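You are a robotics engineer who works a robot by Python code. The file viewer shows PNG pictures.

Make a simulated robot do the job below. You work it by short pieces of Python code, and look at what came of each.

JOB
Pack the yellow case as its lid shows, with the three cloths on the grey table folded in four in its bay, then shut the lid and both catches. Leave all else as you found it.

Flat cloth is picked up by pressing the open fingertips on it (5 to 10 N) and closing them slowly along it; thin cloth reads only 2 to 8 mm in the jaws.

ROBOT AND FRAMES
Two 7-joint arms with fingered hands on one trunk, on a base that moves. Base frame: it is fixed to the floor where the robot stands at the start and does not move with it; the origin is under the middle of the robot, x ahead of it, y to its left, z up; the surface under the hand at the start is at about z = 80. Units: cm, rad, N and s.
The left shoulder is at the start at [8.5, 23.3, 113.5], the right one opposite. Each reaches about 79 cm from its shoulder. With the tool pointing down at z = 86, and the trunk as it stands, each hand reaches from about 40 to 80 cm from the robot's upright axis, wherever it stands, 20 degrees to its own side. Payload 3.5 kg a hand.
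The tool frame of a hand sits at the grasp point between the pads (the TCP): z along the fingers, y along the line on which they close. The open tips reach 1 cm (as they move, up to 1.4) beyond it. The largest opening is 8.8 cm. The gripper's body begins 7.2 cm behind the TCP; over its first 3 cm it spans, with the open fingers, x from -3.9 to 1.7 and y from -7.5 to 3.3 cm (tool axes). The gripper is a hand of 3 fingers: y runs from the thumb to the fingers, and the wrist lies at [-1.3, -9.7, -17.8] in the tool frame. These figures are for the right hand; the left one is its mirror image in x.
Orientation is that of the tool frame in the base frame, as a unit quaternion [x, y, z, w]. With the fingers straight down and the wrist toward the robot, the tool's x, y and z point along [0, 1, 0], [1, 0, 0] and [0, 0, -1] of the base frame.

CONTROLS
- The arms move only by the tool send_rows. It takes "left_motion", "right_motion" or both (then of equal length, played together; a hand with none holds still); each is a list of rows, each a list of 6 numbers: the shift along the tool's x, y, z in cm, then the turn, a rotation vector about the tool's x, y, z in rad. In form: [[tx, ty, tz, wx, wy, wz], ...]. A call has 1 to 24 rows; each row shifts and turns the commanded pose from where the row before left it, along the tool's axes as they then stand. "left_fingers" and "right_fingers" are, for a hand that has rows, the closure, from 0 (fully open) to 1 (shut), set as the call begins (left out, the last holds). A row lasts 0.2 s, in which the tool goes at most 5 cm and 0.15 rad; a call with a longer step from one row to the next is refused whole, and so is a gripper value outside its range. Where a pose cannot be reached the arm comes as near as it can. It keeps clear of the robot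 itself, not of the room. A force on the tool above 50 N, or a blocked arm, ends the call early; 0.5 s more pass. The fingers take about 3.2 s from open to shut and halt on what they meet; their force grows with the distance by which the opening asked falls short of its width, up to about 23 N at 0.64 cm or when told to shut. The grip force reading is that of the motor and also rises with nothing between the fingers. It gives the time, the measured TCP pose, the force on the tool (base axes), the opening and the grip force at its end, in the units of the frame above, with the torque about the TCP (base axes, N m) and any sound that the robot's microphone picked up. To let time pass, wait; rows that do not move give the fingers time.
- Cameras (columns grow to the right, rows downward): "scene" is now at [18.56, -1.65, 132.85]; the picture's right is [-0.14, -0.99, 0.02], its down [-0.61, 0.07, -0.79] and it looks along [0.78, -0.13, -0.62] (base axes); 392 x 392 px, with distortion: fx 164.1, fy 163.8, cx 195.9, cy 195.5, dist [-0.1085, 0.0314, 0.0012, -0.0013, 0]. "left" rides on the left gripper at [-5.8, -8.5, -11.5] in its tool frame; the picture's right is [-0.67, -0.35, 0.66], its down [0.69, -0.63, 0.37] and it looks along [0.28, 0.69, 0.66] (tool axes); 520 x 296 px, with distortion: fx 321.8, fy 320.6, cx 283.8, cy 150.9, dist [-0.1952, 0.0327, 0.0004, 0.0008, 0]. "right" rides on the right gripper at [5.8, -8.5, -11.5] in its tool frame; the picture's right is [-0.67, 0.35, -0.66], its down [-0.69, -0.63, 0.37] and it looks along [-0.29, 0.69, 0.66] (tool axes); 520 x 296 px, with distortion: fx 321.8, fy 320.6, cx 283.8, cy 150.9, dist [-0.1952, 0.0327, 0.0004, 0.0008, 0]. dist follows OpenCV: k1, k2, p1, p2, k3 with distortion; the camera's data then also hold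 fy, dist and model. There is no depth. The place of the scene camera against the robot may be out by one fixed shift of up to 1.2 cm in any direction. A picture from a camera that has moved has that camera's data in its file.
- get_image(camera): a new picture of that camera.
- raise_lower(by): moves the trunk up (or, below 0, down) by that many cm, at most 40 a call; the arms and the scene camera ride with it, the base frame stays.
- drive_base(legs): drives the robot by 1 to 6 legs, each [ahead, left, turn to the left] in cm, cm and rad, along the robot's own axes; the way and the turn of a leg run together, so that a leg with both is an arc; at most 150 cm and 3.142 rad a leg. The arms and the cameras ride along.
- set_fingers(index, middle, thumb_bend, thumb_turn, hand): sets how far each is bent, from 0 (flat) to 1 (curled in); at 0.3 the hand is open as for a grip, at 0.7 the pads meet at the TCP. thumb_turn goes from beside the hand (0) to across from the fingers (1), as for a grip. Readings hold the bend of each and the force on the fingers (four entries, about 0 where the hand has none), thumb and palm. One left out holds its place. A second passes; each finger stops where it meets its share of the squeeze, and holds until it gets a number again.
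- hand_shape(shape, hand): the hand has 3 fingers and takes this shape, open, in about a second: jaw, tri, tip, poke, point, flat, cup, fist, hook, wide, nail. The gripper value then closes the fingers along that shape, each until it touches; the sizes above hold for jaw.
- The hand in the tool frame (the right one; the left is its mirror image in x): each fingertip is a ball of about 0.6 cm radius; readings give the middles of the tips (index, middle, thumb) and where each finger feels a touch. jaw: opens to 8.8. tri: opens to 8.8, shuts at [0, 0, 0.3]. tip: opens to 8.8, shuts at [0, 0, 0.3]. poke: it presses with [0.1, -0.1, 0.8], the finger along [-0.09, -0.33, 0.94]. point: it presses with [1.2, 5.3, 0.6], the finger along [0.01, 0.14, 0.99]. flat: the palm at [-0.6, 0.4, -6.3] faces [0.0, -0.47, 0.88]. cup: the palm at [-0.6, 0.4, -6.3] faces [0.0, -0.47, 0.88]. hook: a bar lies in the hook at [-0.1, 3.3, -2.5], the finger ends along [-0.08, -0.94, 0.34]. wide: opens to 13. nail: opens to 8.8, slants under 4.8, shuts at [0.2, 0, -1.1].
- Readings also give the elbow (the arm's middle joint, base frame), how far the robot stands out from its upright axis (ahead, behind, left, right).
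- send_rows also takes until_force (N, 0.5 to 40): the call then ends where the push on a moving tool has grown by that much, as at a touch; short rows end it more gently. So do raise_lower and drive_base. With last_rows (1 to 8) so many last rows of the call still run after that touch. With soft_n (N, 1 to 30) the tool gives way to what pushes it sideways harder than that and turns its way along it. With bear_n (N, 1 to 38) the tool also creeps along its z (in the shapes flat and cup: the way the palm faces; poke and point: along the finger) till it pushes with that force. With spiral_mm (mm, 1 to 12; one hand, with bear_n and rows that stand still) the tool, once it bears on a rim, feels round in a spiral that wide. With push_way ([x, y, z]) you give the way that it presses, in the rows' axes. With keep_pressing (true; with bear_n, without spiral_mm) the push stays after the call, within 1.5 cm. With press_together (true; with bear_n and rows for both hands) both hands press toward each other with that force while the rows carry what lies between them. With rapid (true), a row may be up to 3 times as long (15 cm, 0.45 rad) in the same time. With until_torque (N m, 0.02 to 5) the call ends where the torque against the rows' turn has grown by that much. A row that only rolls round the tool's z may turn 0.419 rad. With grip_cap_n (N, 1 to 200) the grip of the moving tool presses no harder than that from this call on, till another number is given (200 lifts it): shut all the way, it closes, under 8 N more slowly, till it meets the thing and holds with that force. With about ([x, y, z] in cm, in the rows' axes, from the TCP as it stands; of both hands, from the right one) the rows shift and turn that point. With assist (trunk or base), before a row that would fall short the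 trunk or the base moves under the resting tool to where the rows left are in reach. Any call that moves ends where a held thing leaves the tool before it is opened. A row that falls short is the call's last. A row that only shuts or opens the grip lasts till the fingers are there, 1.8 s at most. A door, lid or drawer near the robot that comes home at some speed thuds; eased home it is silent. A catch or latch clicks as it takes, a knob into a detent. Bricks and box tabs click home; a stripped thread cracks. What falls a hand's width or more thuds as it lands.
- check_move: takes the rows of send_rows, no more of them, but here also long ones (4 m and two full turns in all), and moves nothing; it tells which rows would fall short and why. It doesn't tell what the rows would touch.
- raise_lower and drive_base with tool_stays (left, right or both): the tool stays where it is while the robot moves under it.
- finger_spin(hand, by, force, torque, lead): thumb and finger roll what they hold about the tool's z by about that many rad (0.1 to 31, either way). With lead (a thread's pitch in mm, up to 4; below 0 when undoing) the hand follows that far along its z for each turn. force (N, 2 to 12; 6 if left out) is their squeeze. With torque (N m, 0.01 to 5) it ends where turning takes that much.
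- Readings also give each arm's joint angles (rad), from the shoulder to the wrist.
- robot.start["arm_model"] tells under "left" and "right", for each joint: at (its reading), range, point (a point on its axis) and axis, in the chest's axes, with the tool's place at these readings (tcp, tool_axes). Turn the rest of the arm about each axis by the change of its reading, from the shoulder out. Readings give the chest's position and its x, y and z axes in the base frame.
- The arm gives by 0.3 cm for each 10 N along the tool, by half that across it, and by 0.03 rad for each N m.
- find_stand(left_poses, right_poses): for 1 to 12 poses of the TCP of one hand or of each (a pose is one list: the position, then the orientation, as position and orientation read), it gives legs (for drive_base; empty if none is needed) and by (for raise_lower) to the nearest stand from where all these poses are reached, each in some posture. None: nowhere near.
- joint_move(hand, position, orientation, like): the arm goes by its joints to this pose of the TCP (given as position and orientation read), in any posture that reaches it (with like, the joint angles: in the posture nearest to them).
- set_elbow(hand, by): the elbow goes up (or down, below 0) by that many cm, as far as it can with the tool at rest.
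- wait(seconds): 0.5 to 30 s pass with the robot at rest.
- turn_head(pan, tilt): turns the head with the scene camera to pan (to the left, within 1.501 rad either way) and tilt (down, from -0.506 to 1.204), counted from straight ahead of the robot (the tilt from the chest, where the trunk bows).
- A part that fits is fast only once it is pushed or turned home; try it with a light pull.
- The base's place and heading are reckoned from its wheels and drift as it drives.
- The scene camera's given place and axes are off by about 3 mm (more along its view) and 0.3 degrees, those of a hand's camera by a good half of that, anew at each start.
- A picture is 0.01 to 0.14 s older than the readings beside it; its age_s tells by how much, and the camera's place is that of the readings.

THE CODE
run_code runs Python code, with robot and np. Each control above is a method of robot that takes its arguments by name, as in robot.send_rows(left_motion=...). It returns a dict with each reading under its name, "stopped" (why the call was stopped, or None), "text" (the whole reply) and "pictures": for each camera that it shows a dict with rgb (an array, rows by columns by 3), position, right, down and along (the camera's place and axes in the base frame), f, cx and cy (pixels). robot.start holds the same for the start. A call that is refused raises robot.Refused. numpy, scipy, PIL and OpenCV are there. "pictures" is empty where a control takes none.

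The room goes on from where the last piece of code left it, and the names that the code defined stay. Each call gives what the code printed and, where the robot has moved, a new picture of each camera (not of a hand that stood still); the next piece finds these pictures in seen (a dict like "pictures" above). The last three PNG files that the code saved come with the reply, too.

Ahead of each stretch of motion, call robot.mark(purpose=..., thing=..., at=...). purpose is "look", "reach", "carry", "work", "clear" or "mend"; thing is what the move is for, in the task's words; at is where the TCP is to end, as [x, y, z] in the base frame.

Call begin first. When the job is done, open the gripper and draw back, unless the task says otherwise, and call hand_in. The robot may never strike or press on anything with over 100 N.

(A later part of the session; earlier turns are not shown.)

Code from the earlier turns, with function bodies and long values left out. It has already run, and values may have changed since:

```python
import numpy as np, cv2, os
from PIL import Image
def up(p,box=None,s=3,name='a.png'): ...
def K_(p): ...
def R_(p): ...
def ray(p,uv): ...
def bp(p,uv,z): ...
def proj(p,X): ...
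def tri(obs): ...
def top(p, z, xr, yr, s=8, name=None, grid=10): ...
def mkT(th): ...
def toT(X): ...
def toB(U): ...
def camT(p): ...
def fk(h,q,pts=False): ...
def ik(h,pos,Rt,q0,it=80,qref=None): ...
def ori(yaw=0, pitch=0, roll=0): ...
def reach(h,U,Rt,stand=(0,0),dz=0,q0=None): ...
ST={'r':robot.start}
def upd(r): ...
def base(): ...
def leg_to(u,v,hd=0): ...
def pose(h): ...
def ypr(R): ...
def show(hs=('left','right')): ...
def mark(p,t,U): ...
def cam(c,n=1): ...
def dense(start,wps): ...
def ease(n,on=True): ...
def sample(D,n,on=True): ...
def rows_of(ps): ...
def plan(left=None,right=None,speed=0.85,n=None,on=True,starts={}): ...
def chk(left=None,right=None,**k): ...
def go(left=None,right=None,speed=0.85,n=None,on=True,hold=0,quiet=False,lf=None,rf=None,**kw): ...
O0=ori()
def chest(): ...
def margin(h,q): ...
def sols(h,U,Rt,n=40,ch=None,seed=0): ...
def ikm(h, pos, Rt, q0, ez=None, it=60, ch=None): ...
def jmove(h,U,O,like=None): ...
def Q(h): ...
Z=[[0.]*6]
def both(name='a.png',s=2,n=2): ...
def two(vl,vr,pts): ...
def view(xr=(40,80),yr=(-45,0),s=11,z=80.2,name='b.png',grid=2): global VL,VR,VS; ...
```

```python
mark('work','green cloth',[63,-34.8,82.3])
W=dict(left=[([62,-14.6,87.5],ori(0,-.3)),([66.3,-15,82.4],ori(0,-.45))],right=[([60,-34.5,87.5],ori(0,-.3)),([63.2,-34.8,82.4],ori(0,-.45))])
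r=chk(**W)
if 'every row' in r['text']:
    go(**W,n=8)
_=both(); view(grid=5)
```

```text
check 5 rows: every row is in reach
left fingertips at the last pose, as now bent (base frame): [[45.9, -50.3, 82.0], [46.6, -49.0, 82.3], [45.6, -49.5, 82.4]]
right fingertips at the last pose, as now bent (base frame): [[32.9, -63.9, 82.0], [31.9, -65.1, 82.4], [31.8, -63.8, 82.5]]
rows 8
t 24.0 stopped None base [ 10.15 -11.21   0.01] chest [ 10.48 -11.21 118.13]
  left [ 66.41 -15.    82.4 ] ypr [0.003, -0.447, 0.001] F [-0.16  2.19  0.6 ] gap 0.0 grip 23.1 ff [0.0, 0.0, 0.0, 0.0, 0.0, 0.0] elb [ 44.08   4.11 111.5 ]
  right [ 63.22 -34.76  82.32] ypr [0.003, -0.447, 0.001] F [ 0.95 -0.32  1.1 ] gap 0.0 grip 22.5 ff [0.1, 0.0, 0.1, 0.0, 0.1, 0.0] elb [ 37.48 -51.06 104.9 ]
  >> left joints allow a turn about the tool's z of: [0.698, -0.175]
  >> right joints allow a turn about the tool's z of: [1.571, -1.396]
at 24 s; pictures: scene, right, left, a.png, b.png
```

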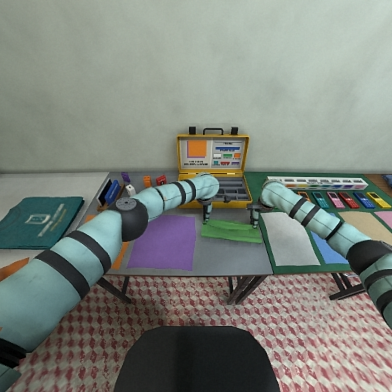

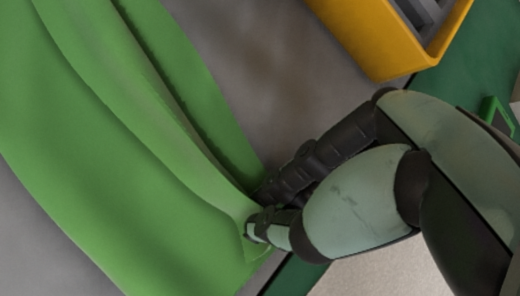

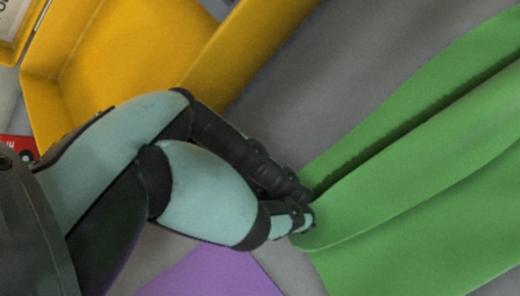

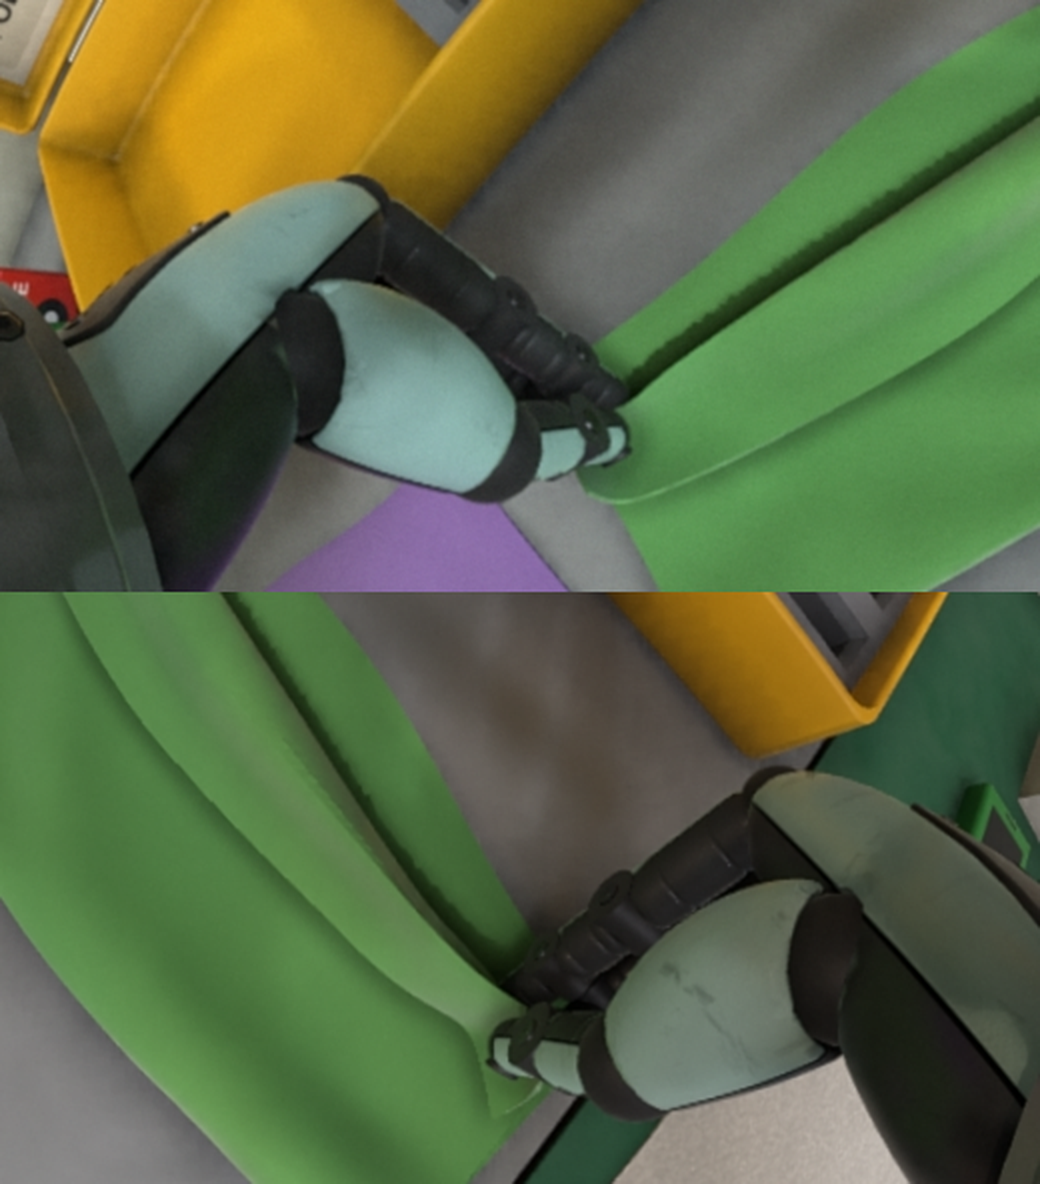

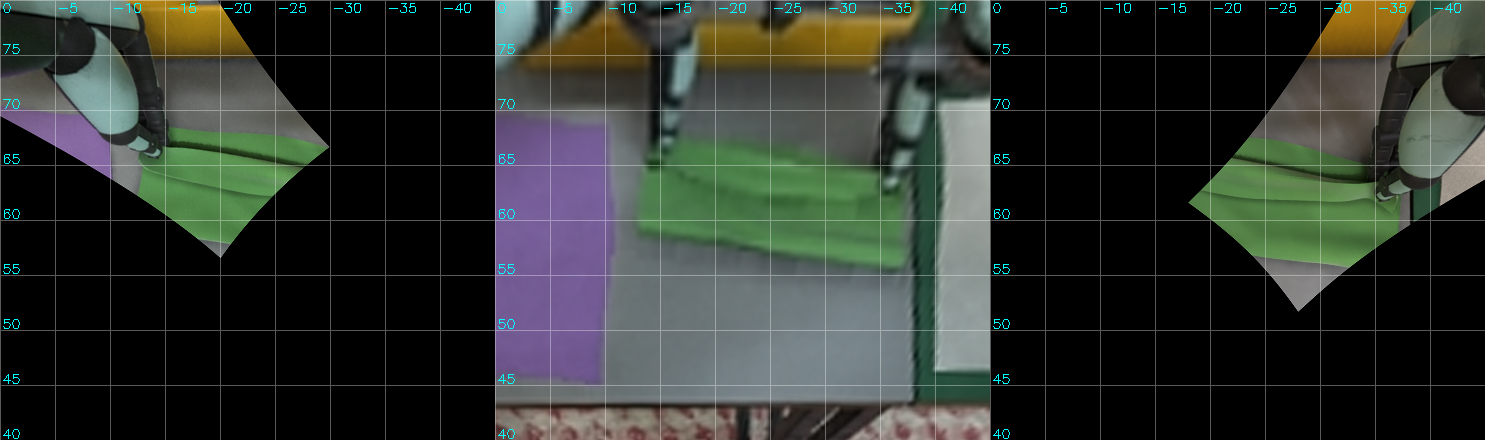

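```python
mark('work','green cloth',[60.3,-34.8,83])
W=dict(left=[([64.8,-15,85.3],ori(0,-.5)),([63.2,-15,83.2],ori(0,-.55))],right=[([61.8,-34.8,85.3],ori(0,-.5)),([60.3,-34.8,83.2],ori(0,-.55))])
r=chk(**W)
if 'every row' in r['text']:
    go(**W,n=6)
_=both(); view(xr=(48,76),yr=(-42,-8),s=14,grid=2)
```

```text
check 2 rows: every row is in reach
left fingertips at the last pose, as now bent (base frame): [[43.3, -48.4, 82.8], [43.9, -47.2, 83.0], [43.0, -47.7, 83.3]]
right fingertips at the last pose, as now bent (base frame): [[30.4, -62.3, 82.8], [29.5, -63.5, 83.2], [29.4, -62.2, 83.5]]
rows 6
t 26.3 stopped None base [ 10.15 -11.21   0.01] chest [ 10.48 -11.22 118.13]
  left [ 63.12 -15.    83.24] ypr [0.001, -0.551, -0.002] F [-0.33 -0.23  1.3 ] gap 0.0 grip 22.7 ff [0.0, 0.0, 0.1, 0.0, 0.0, 0.1] elb [ 44.72   6.36 111.9 ]
  right [ 60.31 -34.85  83.28] ypr [0.0, -0.552, 0.0] F [0.93 1.12 0.6 ] gap 0.0 grip 22.6 ff [0.0, 0.1, 0.0, 0.0, 0.1, 0.1] elb [ 37.29 -52.03 105.7 ]
  >> left joints allow a turn about the tool's z of: [0.873, -0.349]
  >> right joints allow a turn about the tool's z of: [1.745, -1.396]
at 26 s; pictures: scene, right, left, a.png, b.png
```

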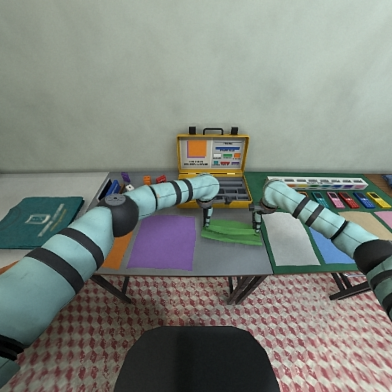

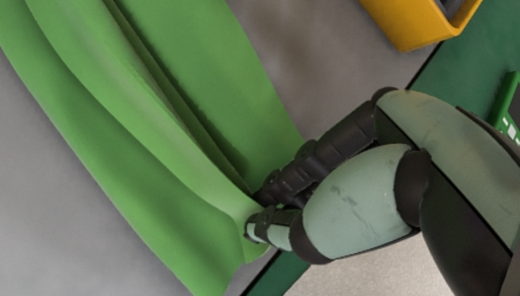

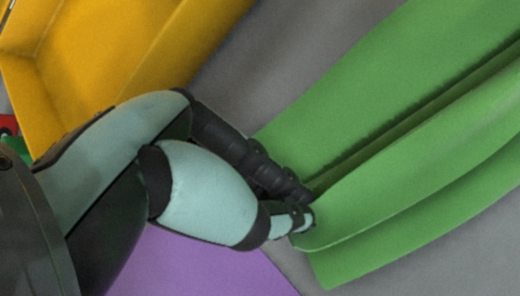

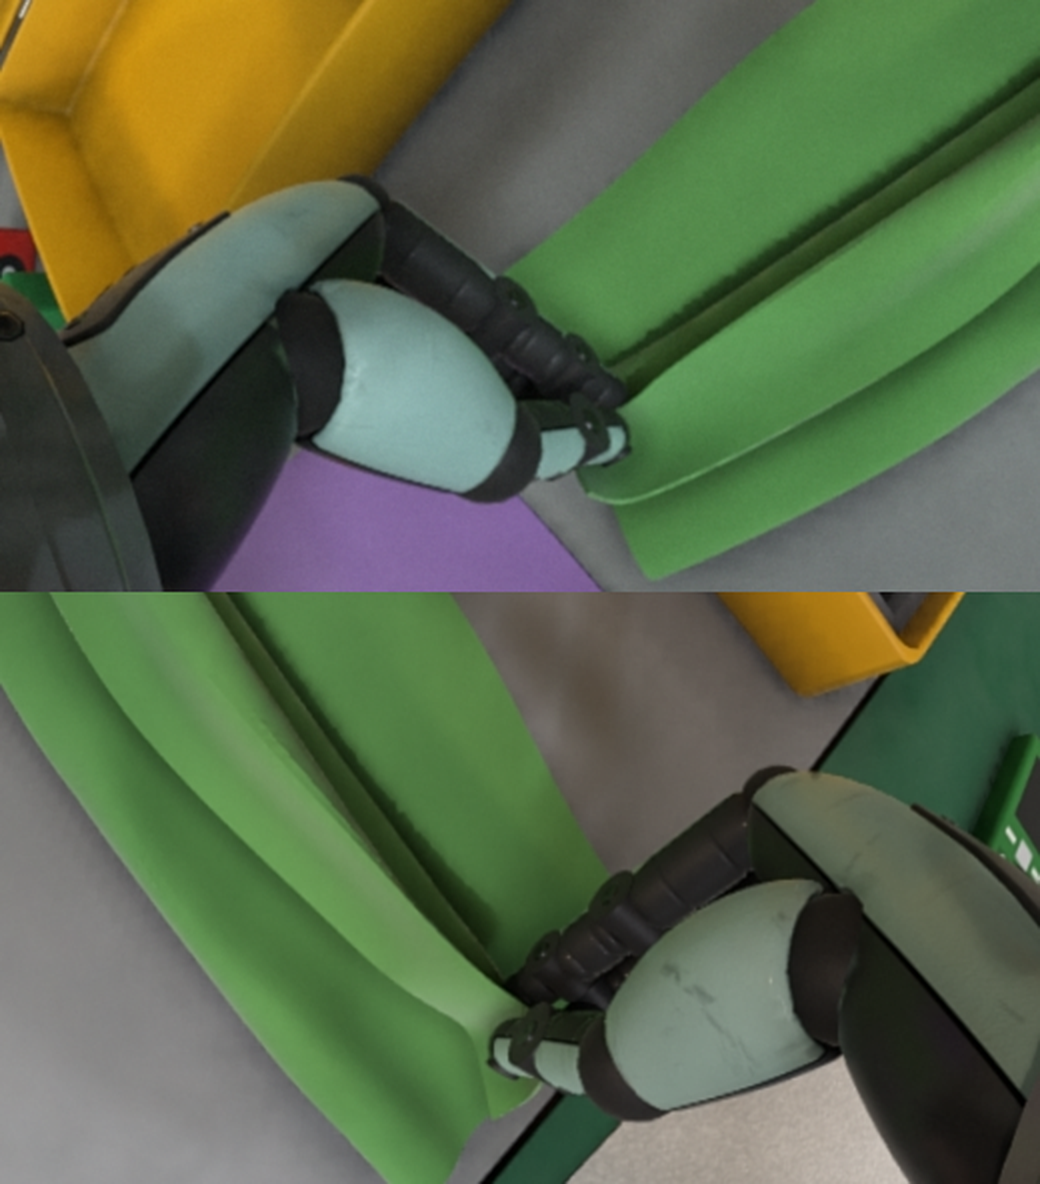

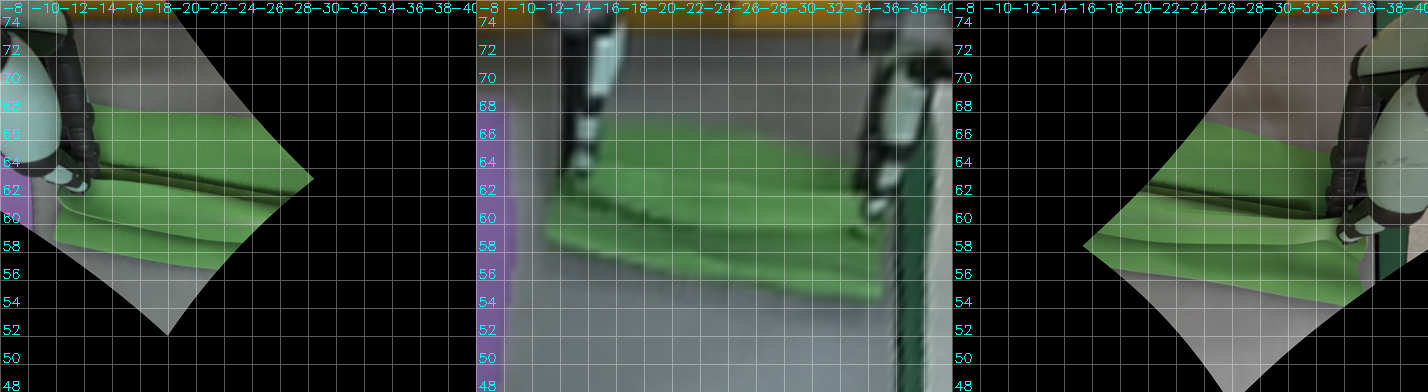

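```python
mark('clear','green cloth',[60.3,-34.8,83.3])
upd(robot.send_rows(left_motion=Z*6,right_motion=Z*6,left_fingers=0.62,right_fingers=0.62)); show()
_=both(); view(xr=(48,76),yr=(-42,-8),s=14,grid=2)
```

```text
t 28.5 stopped None base [ 10.15 -11.21   0.01] chest [ 10.48 -11.22 118.13]
  left [ 63.12 -14.98  83.25] ypr [0.001, -0.551, -0.002] F [-0.09  0.66  1.2 ] gap 3.4 grip 0.1 ff [0.1, 0.0, 0.0, 0.0, 0.0, 0.0] elb [ 44.72   6.36 112.  ]
  right [ 60.31 -34.87  83.28] ypr [-0.0, -0.553, -0.002] F [0.86 0.34 0.6 ] gap 3.4 grip 0.0 ff [0.0, 0.0, 0.1, 0.0, 0.1, 0.0] elb [ 37.21 -52.09 105.7 ]
  >> left joints allow a turn about the tool's z of: [0.873, -0.349]
  >> right joints allow a turn about the tool's z of: [1.745, -1.396]
at 29 s; pictures: scene, right, left, a.png, b.png
```

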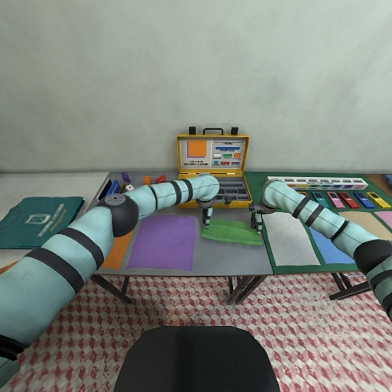

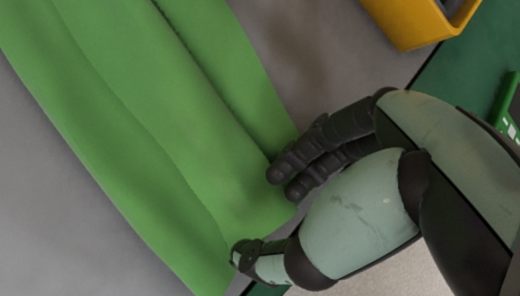

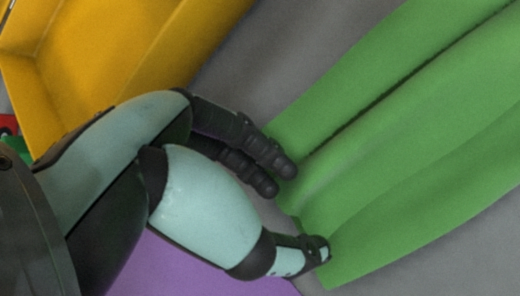

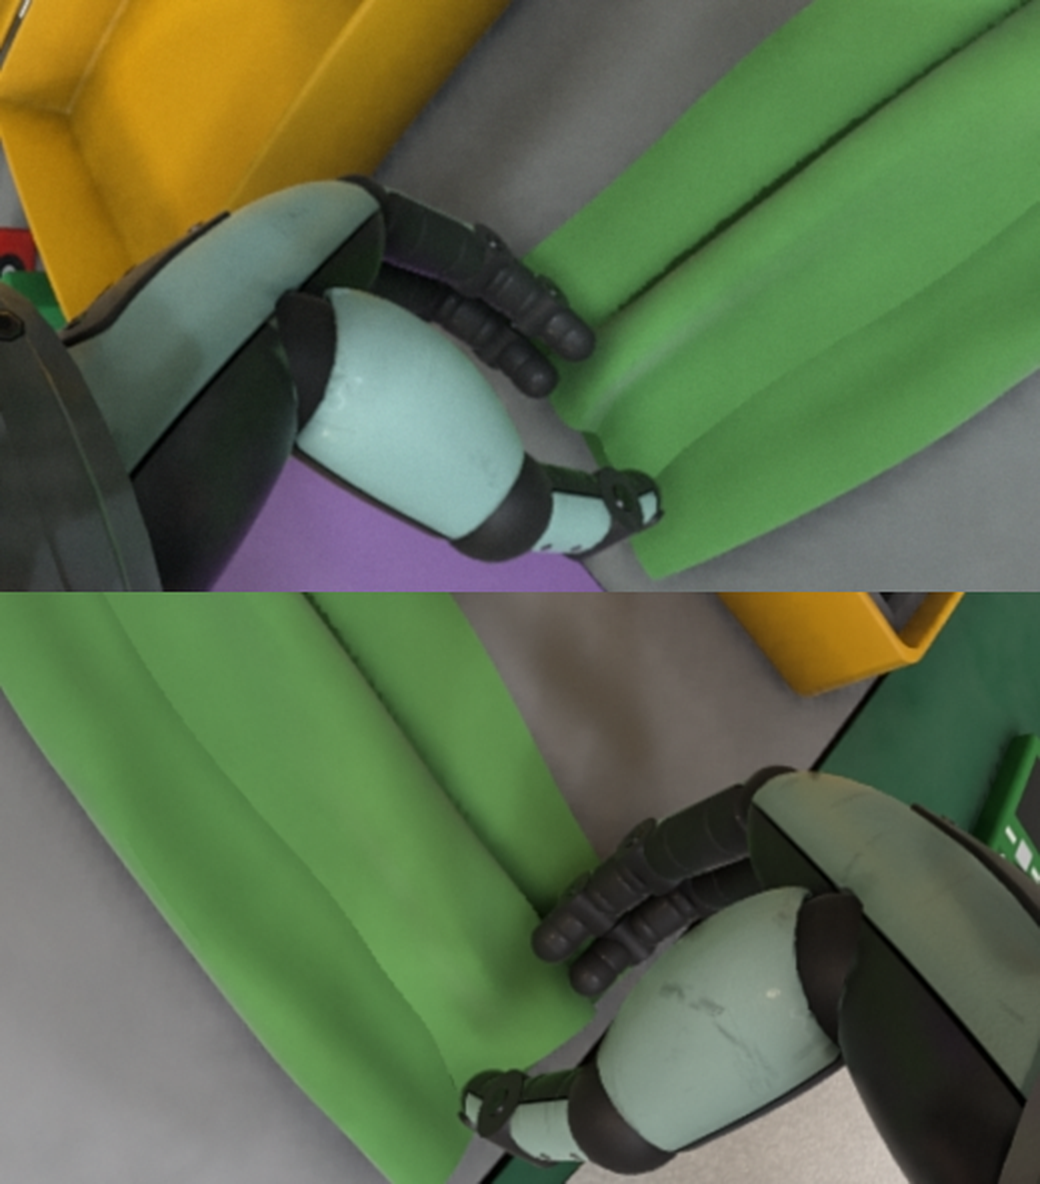

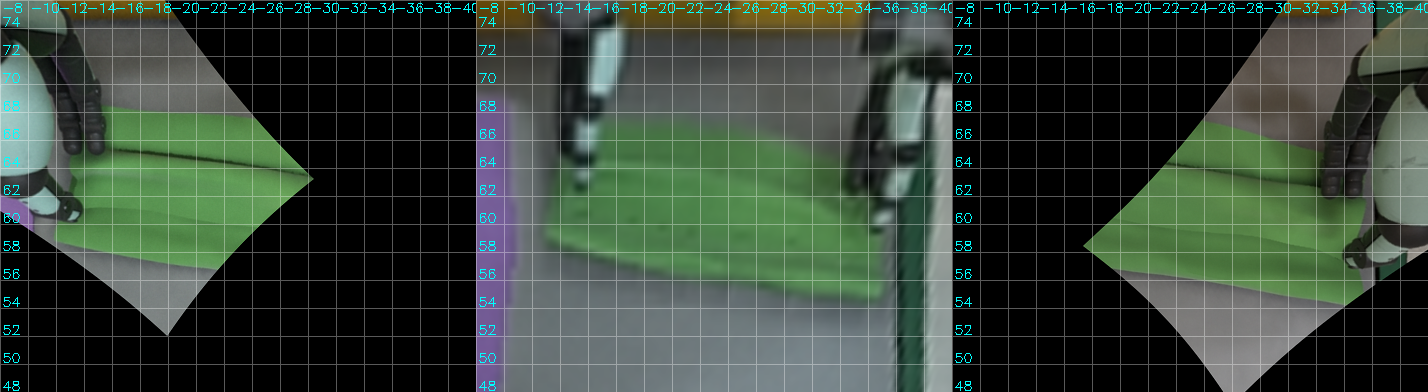

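```python
def press(hs=('left','right'),n=5,N=7,**k):
    r=upd(robot.send_rows(**{h+'_motion':Z*n for h in hs},bear_n=N,**k)); show(hs); return r
def pinch(hs=('left','right'),n=6,N=7):
    r=press(hs,n,N,**{h+'_fingers':1 for h in hs}); print([r[h+'_fingertips'] for h in hs]); return r
Og=ori(-0.2)
mark('mend','green cloth',[54.7,-33.8,81.2])
go(left=[([61,-14.6,85],ori(-.1,-.25)),([58.7,-14.2,83.2],Og),([58.7,-14.2,82.2],Og)],
   right=[([57.5,-34.3,85],ori(-.1,-.25)),([54.8,-33.8,83.2],Og),([54.8,-33.8,82.2],Og)],lf=0.72,rf=0.72,n=9)
_=both(); view(xr=(48,76),yr=(-42,-8),s=14,z=80.7,grid=2)
```

```text
rows 9
t 30.8 stopped None base [ 10.15 -11.21   0.01] chest [ 10.42 -11.21 118.14]
  left [ 58.61 -14.15  82.15] ypr [-0.206, -0.0, 0.0] F [ 1.27  0.63 -0.6 ] gap 2.32 grip 0.1 ff [0.0, 0.0, 0.0, 0.0, 0.0, 0.1] elb [ 45.59  14.47 113.4 ]
  right [ 54.8  -33.78  82.13] ypr [-0.202, -0.001, -0.002] F [1.57 0.71 0.3 ] gap 2.27 grip 0.1 ff [0.0, 0.1, 0.1, 0.0, 0.1, 0.1] elb [ 28.84 -56.85 102.1 ]
  >> left joints allow a turn about the tool's z of: [0.873, -1.047]
  >> right joints allow a turn about the tool's z of: [0.873, -1.047]
at 31 s; pictures: scene, right, left, a.png, b.png
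```

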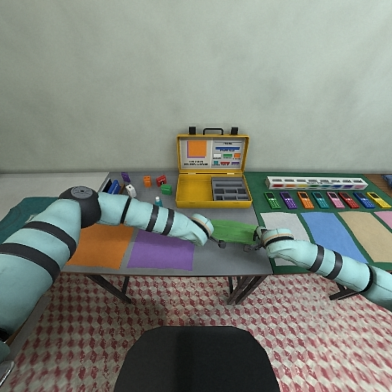

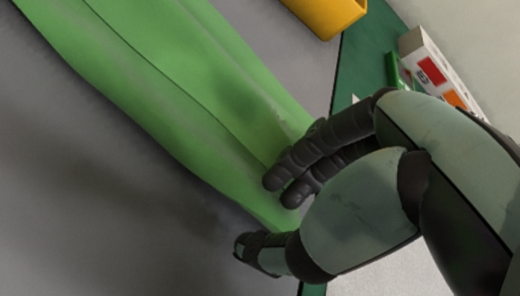

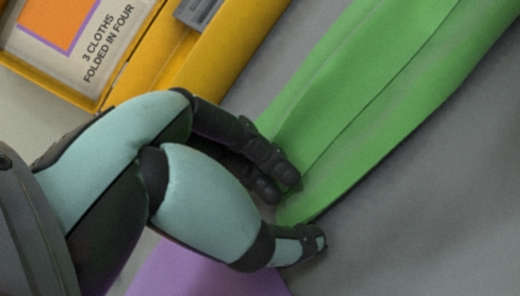

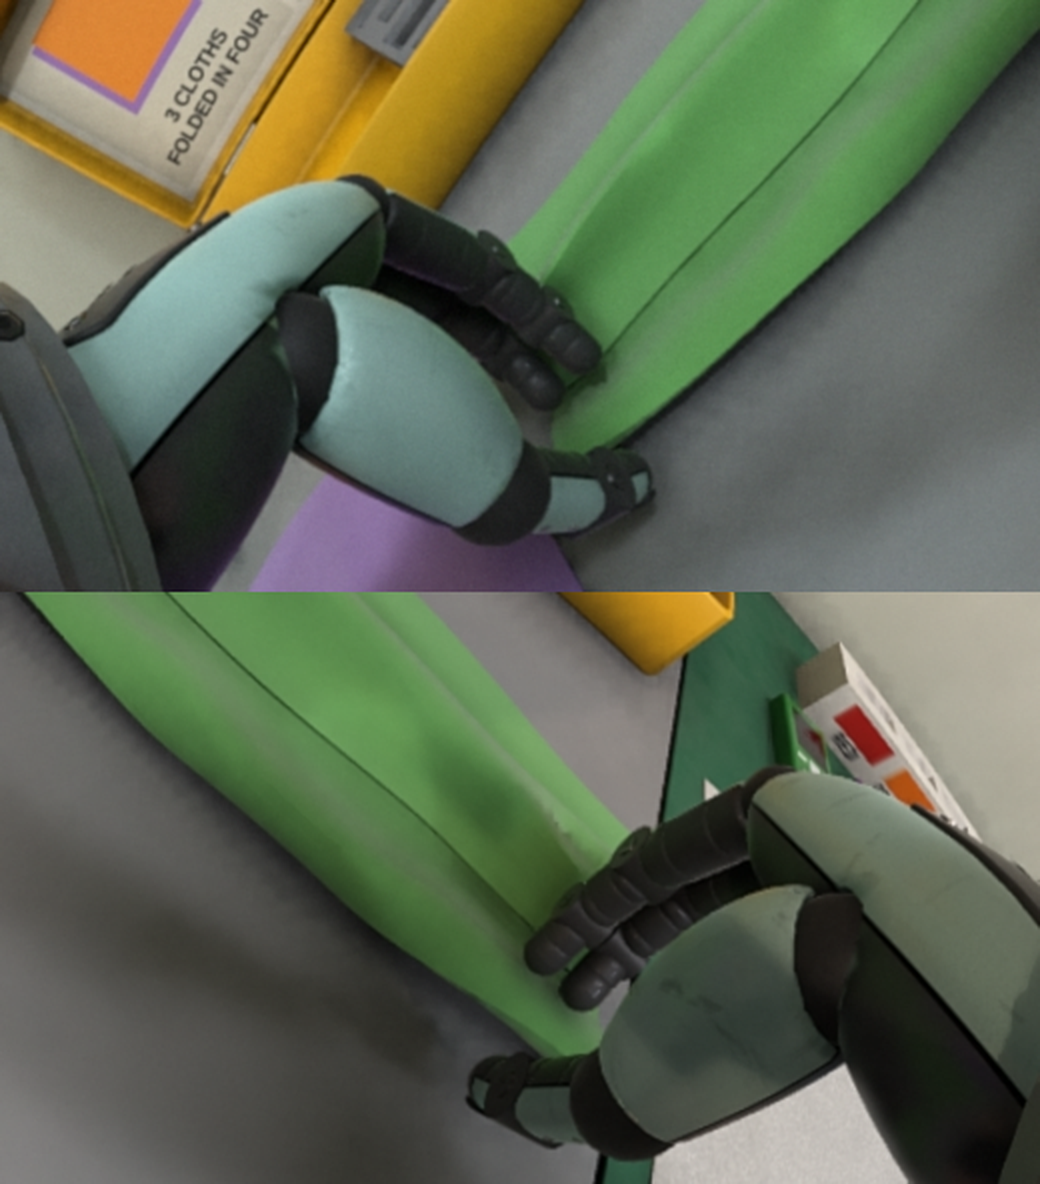

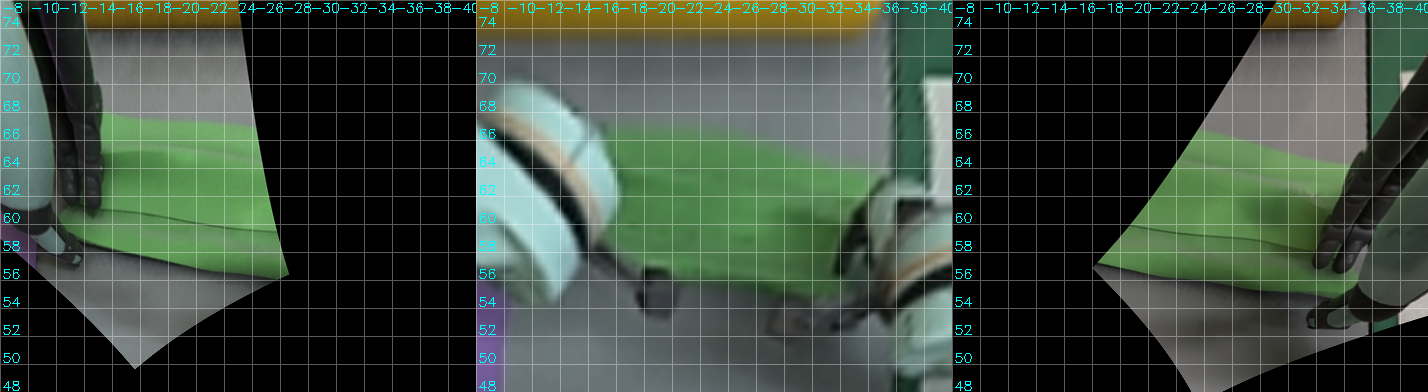

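```python
go(left=[([58.55,-14.3,81.6],Og)],right=[([55.1,-33.8,81.6],Og)],n=2,quiet=True)
press(n=4,N=6); pinch(n=5,N=6)
go(left=[([58.6,-14.3,86],Og)],right=[([55.1,-33.8,86],Og)],n=5)
_=both()
```

```text
t 32.8 stopped None base [ 10.15 -11.21   0.01] chest [ 10.31 -11.18 118.15]
  left [ 58.64 -14.27  81.12] ypr [-0.198, 0.001, 0.002] F [0.73 1.23 4.2 ] gap 2.38 grip 0.1 ff [0.0, 0.1, 0.1, 0.1, 0.1, 0.0] elb [ 45.51  14.05 112.5 ]
  right [ 55.06 -33.77  81.12] ypr [-0.202, 0.001, -0.003] F [1.22 0.35 3.8 ] gap 2.38 grip 0.1 ff [0.0, 0.0, 0.1, 0.0, 0.1, 0.0] elb [ 28.83 -56.49 101.6 ]
  >> left joints allow a turn about the tool's z of: [0.873, -1.047]
  >> right joints allow a turn about the tool's z of: [1.571, -1.047]
t 35.7 stopped None base [ 10.15 -11.21   0.01] chest [ 10.24 -11.17 118.14]
  left [ 58.58 -14.33  81.21] ypr [-0.2, -0.0, 0.0] F [-0.93  0.82  4.9 ] gap 0.0 grip 23.3 ff [0.1, 0.1, 0.0, 0.0, 0.0, 0.1] elb [ 45.51  14.05 112.6 ]
  right [ 55.13 -33.77  81.18] ypr [-0.202, 0.001, -0.003] F [1.25 2.07 7.6 ] gap 0.0 grip 23.4 ff [0.0, 0.0, 0.1, 0.1, 0.0, 0.1] elb [ 28.83 -56.49 101.7 ]
  >> left joints allow a turn about the tool's z of: [0.873, -1.047]
  >> right joints allow a turn about the tool's z of: [1.571, -1.047]
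[[[-0.49, 0.51, 0.3], [1.05, -0.16, 0.11], [0.06, -0.49, 0.45]], [[0.57, 0.15, 0.36], [-1.02, 0.05, 0.26], [-0.01, -0.42, 0.44]]]
rows 5
t 37.3 stopped None base [ 10.15 -11.21   0.01] chest [ 10.39 -11.2  118.13]
  left [ 58.57 -14.29  85.78] ypr [-0.198, -0.002, 0.001] F [-0.26  0.91  0.1 ] gap 0.0 grip 23.1 ff [0.0, 0.0, 0.0, 0.0, 0.1, 0.0] elb [ 45.97  14.97 115.5 ]
  right [ 55.09 -33.81  85.76] ypr [-0.202, 0.002, -0.001] F [ 2.62  1.67 -1.7 ] gap 0.0 grip 22.9 ff [0.1, 0.0, 0.1, 0.1, 0.0, 0.0] elb [ 29.62 -57.28 103.4 ]
  >> left joints allow a turn about the tool's z of: [0.873, -1.222]
  >> right joints allow a turn about the tool's z of: [0.698, -5.411]
at 37 s; pictures: scene, right, left, a.png
```

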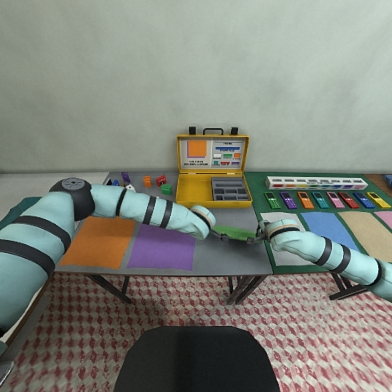

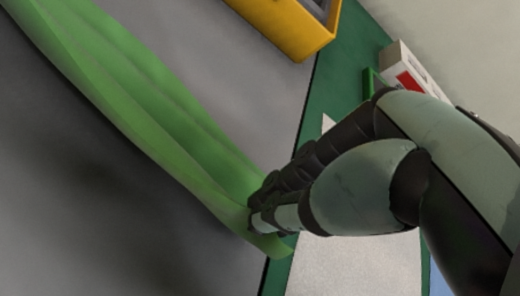

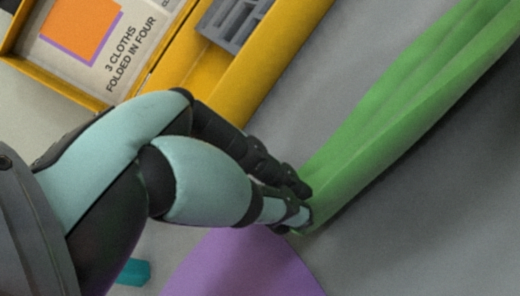

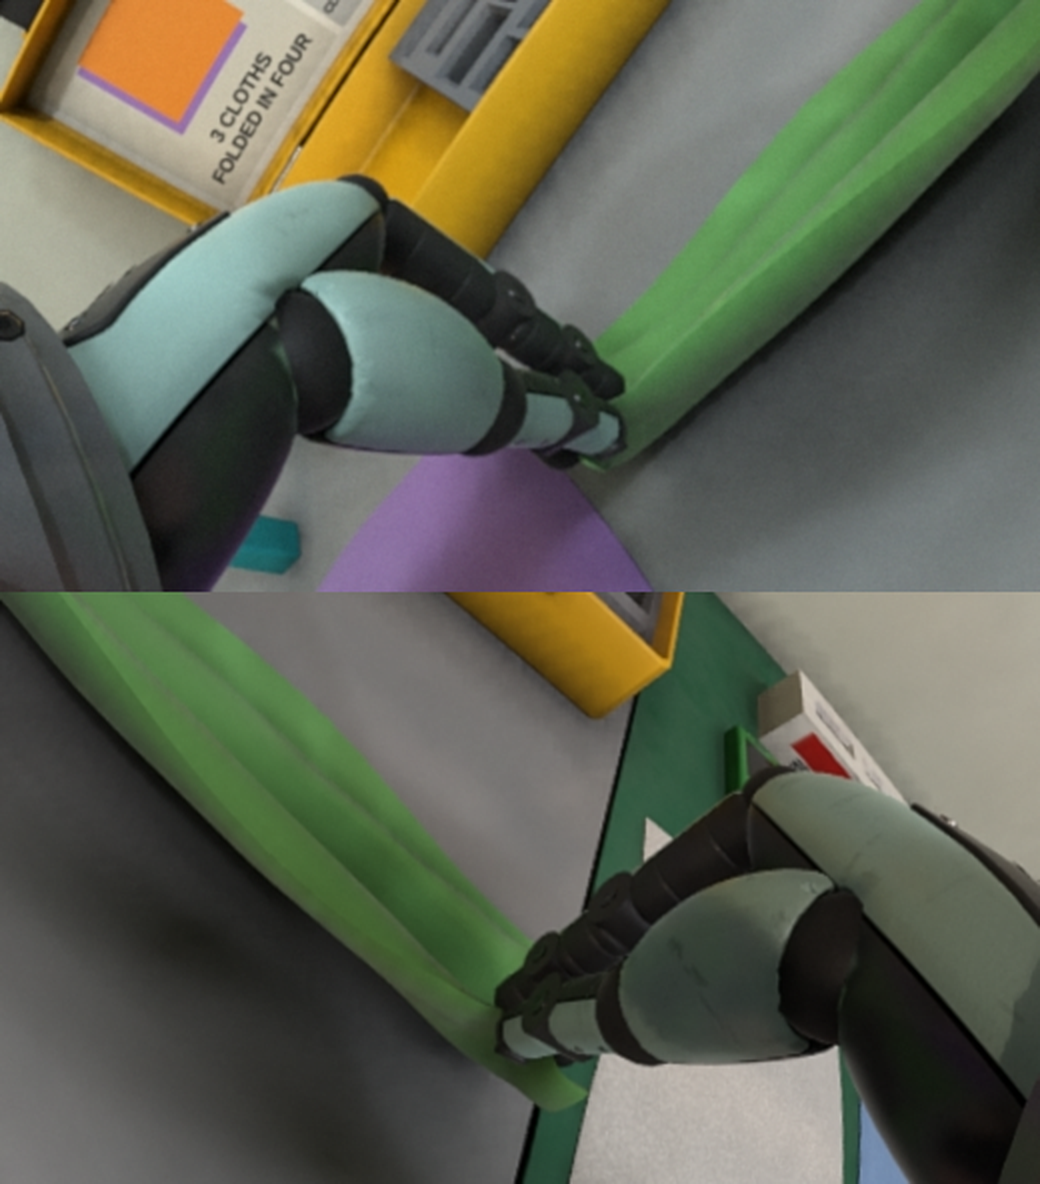

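```python
mark('mend','green cloth',[53,-34,96])
W=dict(left=[([56.5,-14.3,92],ori(-.1,-.1)),([53,-14.2,96.5],ori(0,-.25))],right=[([54.7,-34,92],ori(-.1,-.1)),([53,-34.1,96.5],ori(0,-.25))])
r=chk(**W)
if 'every row' in r['text']: go(**W,n=8)
_=both(); VS=cam('scene',3); up(VS,(150,150,310,290),6,'b.png')
```

```text
check 5 rows: every row is in reach
left fingertips at the last pose, as now bent (base frame): [[35.8, -42.4, 95.9], [36.1, -40.7, 96.4], [35.4, -41.5, 96.3]]
right fingertips at the last pose, as now bent (base frame): [[24.9, -57.7, 96.1], [23.8, -58.9, 96.2], [24.0, -57.8, 96.2]]
rows 8
t 40.0 stopped None base [ 10.15 -11.21   0.01] chest [ 10.38 -11.22 118.25]
  left [ 53.08 -14.24  96.45] ypr [-0.004, -0.25, -0.002] F [-0.34  0.86  0.7 ] gap 0.0 grip 23.8 ff [0.1, 0.0, 0.0, 0.1, 0.0, 0.1] elb [ 45.84  14.64 124.5 ]
  right [ 53.04 -34.17  96.47] ypr [0.008, -0.247, 0.009] F [ 0.02  0.5  -0.3 ] gap 0.0 grip 23.2 ff [0.1, 0.0, 0.0, 0.0, 0.0, 0.0] elb [ 32.25 -59.36 112.  ]
  >> left joints allow a turn about the tool's z of: [2.618, -1.222]
  >> right joints allow a turn about the tool's z of: [0.873, -2.094]
at 40 s; pictures: scene, right, left, a.png, b.png
```

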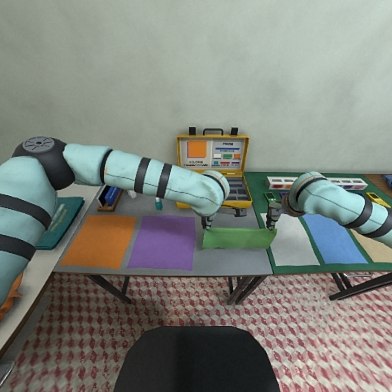

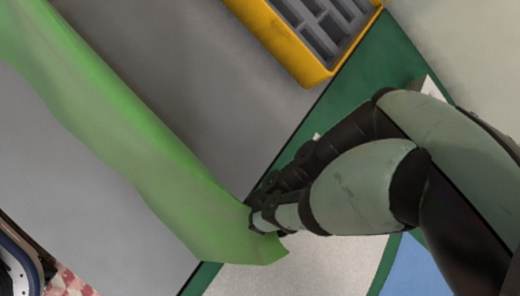

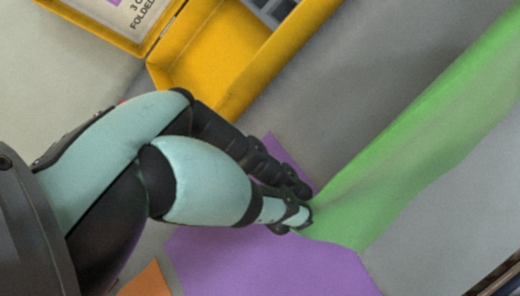

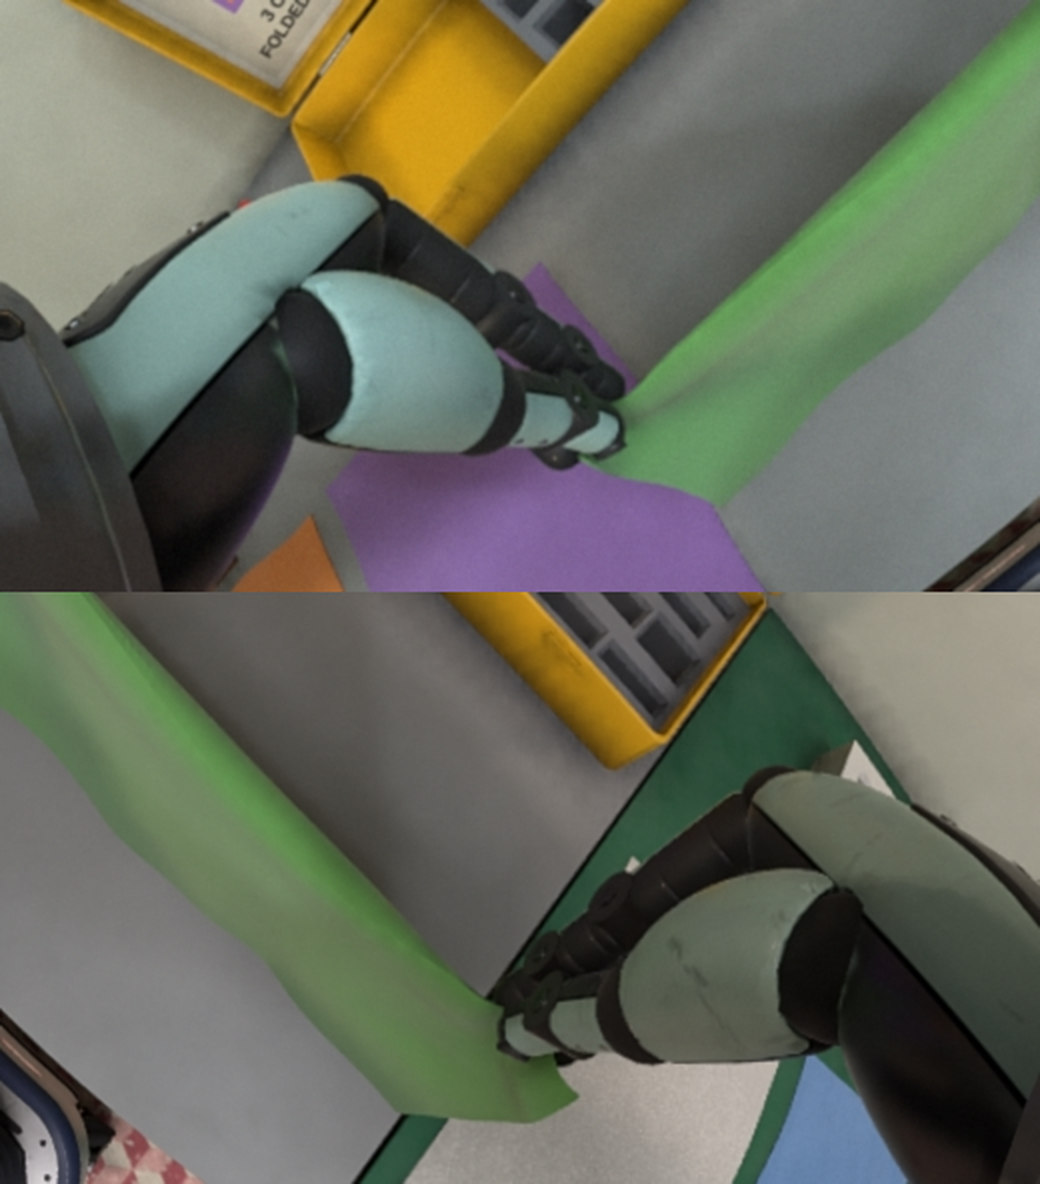

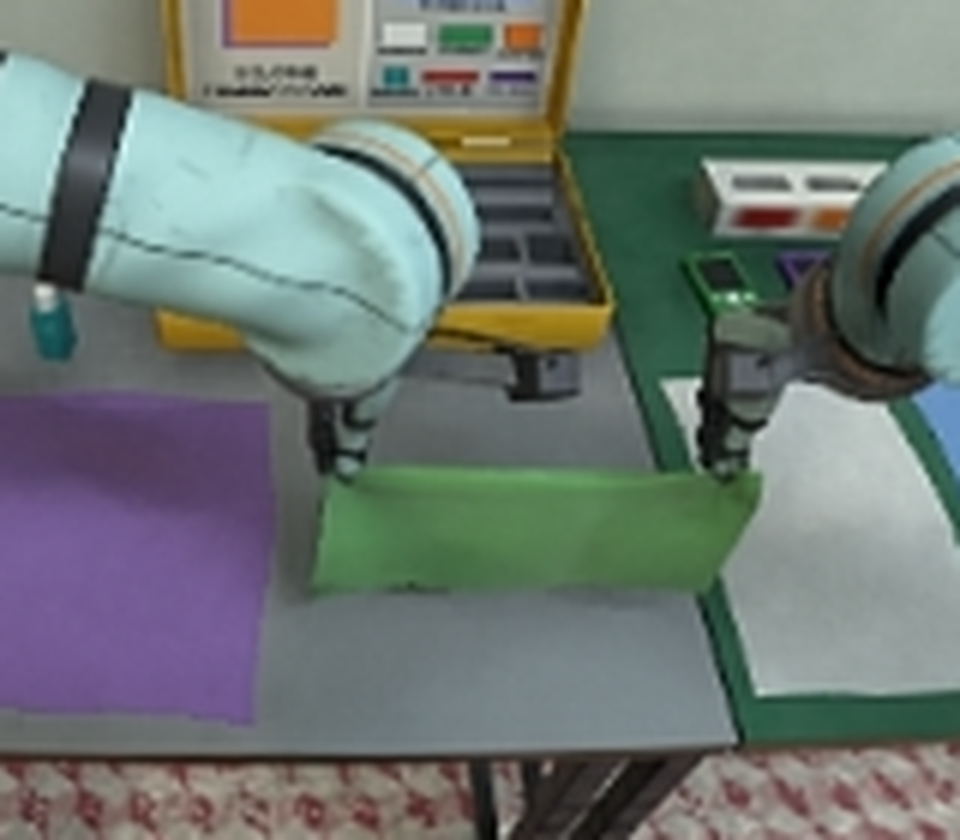

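```python
a,b=_
def sp(x,y,box=(150,150),s=6): return [box[0]+(x+.5)/s-.5,box[1]+(y+.5)/s-.5]
print(tri([(VS,sp(313,592)),(a,[714/2,503/2])]))
print(tri([(VS,sp(712,592)),(b,[404/2,(1113-592)/2])]))
print(tri([(VS,sp(760,477)),(b,[577/2,(1098-592)/2])]))
def bpu(p,uv,u):
    d=ray(p,uv);o=p['position'];return (o+d*((u-o[0])/d[:,0])[:,None]).squeeze()
print(bpu(VS,[sp(313,592),sp(500,588),sp(712,592),sp(500,468),sp(760,477)],52.6))
```

```text
(array([ 50.92, -12.59,  86.68]), [0.72, 0.72])
(array([ 50.78, -36.75,  85.09]), [0.05, 0.05])
(array([ 52.77, -37.22,  94.42]), [0.22, 0.22])
[[ 52.6  -13.19  82.12]
 [ 52.6  -24.72  82.5 ]
 [ 52.6  -38.56  81.42]
 [ 52.6  -22.51  95.72]
 [ 52.6  -36.87  94.58]]
at 40 s; pictures: none, as the robot has not moved
```

```python
mark('work','green cloth',[65,-33.3,82])
W=two(-13.4,-33.3,[(53.8,93,-.3),(57.3,89,-.4),(61.3,85,-.5),(65,81.9,-.6)])
r=chk(**W)
if 'every row' in r['text']: go(**W,n=12)
_=both(); view(xr=(48,76),yr=(-42,-8),s=14,z=80.5,grid=2)
```

```text
check 7 rows: every row is in reach
left fingertips at the last pose, as now bent (base frame): [[45.9, -48.3, 81.2], [46.5, -46.7, 82.0], [45.8, -47.5, 81.9]]
right fingertips at the last pose, as now bent (base frame): [[35.0, -63.7, 81.5], [34.1, -65.0, 81.6], [34.4, -64.0, 81.8]]
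rows 12
t 43.2 stopped None base [ 10.15 -11.21   0.01] chest [ 10.46 -11.19 118.25]
  left [ 65.18 -13.37  81.83] ypr [0.005, -0.598, 0.0] F [-0.27  1.63  0.9 ] gap 0.0 grip 22.9 ff [0.1, 0.1, 0.0, 0.1, 0.0, 0.0] elb [ 42.67   1.21 110.7 ]
  right [ 64.94 -33.34  81.87] ypr [-0.003, -0.597, -0.003] F [ 0.01 -0.72  0.9 ] gap 0.0 grip 22.4 ff [0.0, 0.0, 0.0, 0.0, 0.1, 0.0] elb [ 40.58 -46.39 105.6 ]
  >> left joints allow a turn about the tool's z of: [0.524, 0.0]
  >> right joints allow a turn about the tool's z of: [1.047, -0.873]
at 43 s; pictures: scene, right, left, a.png, b.png
```

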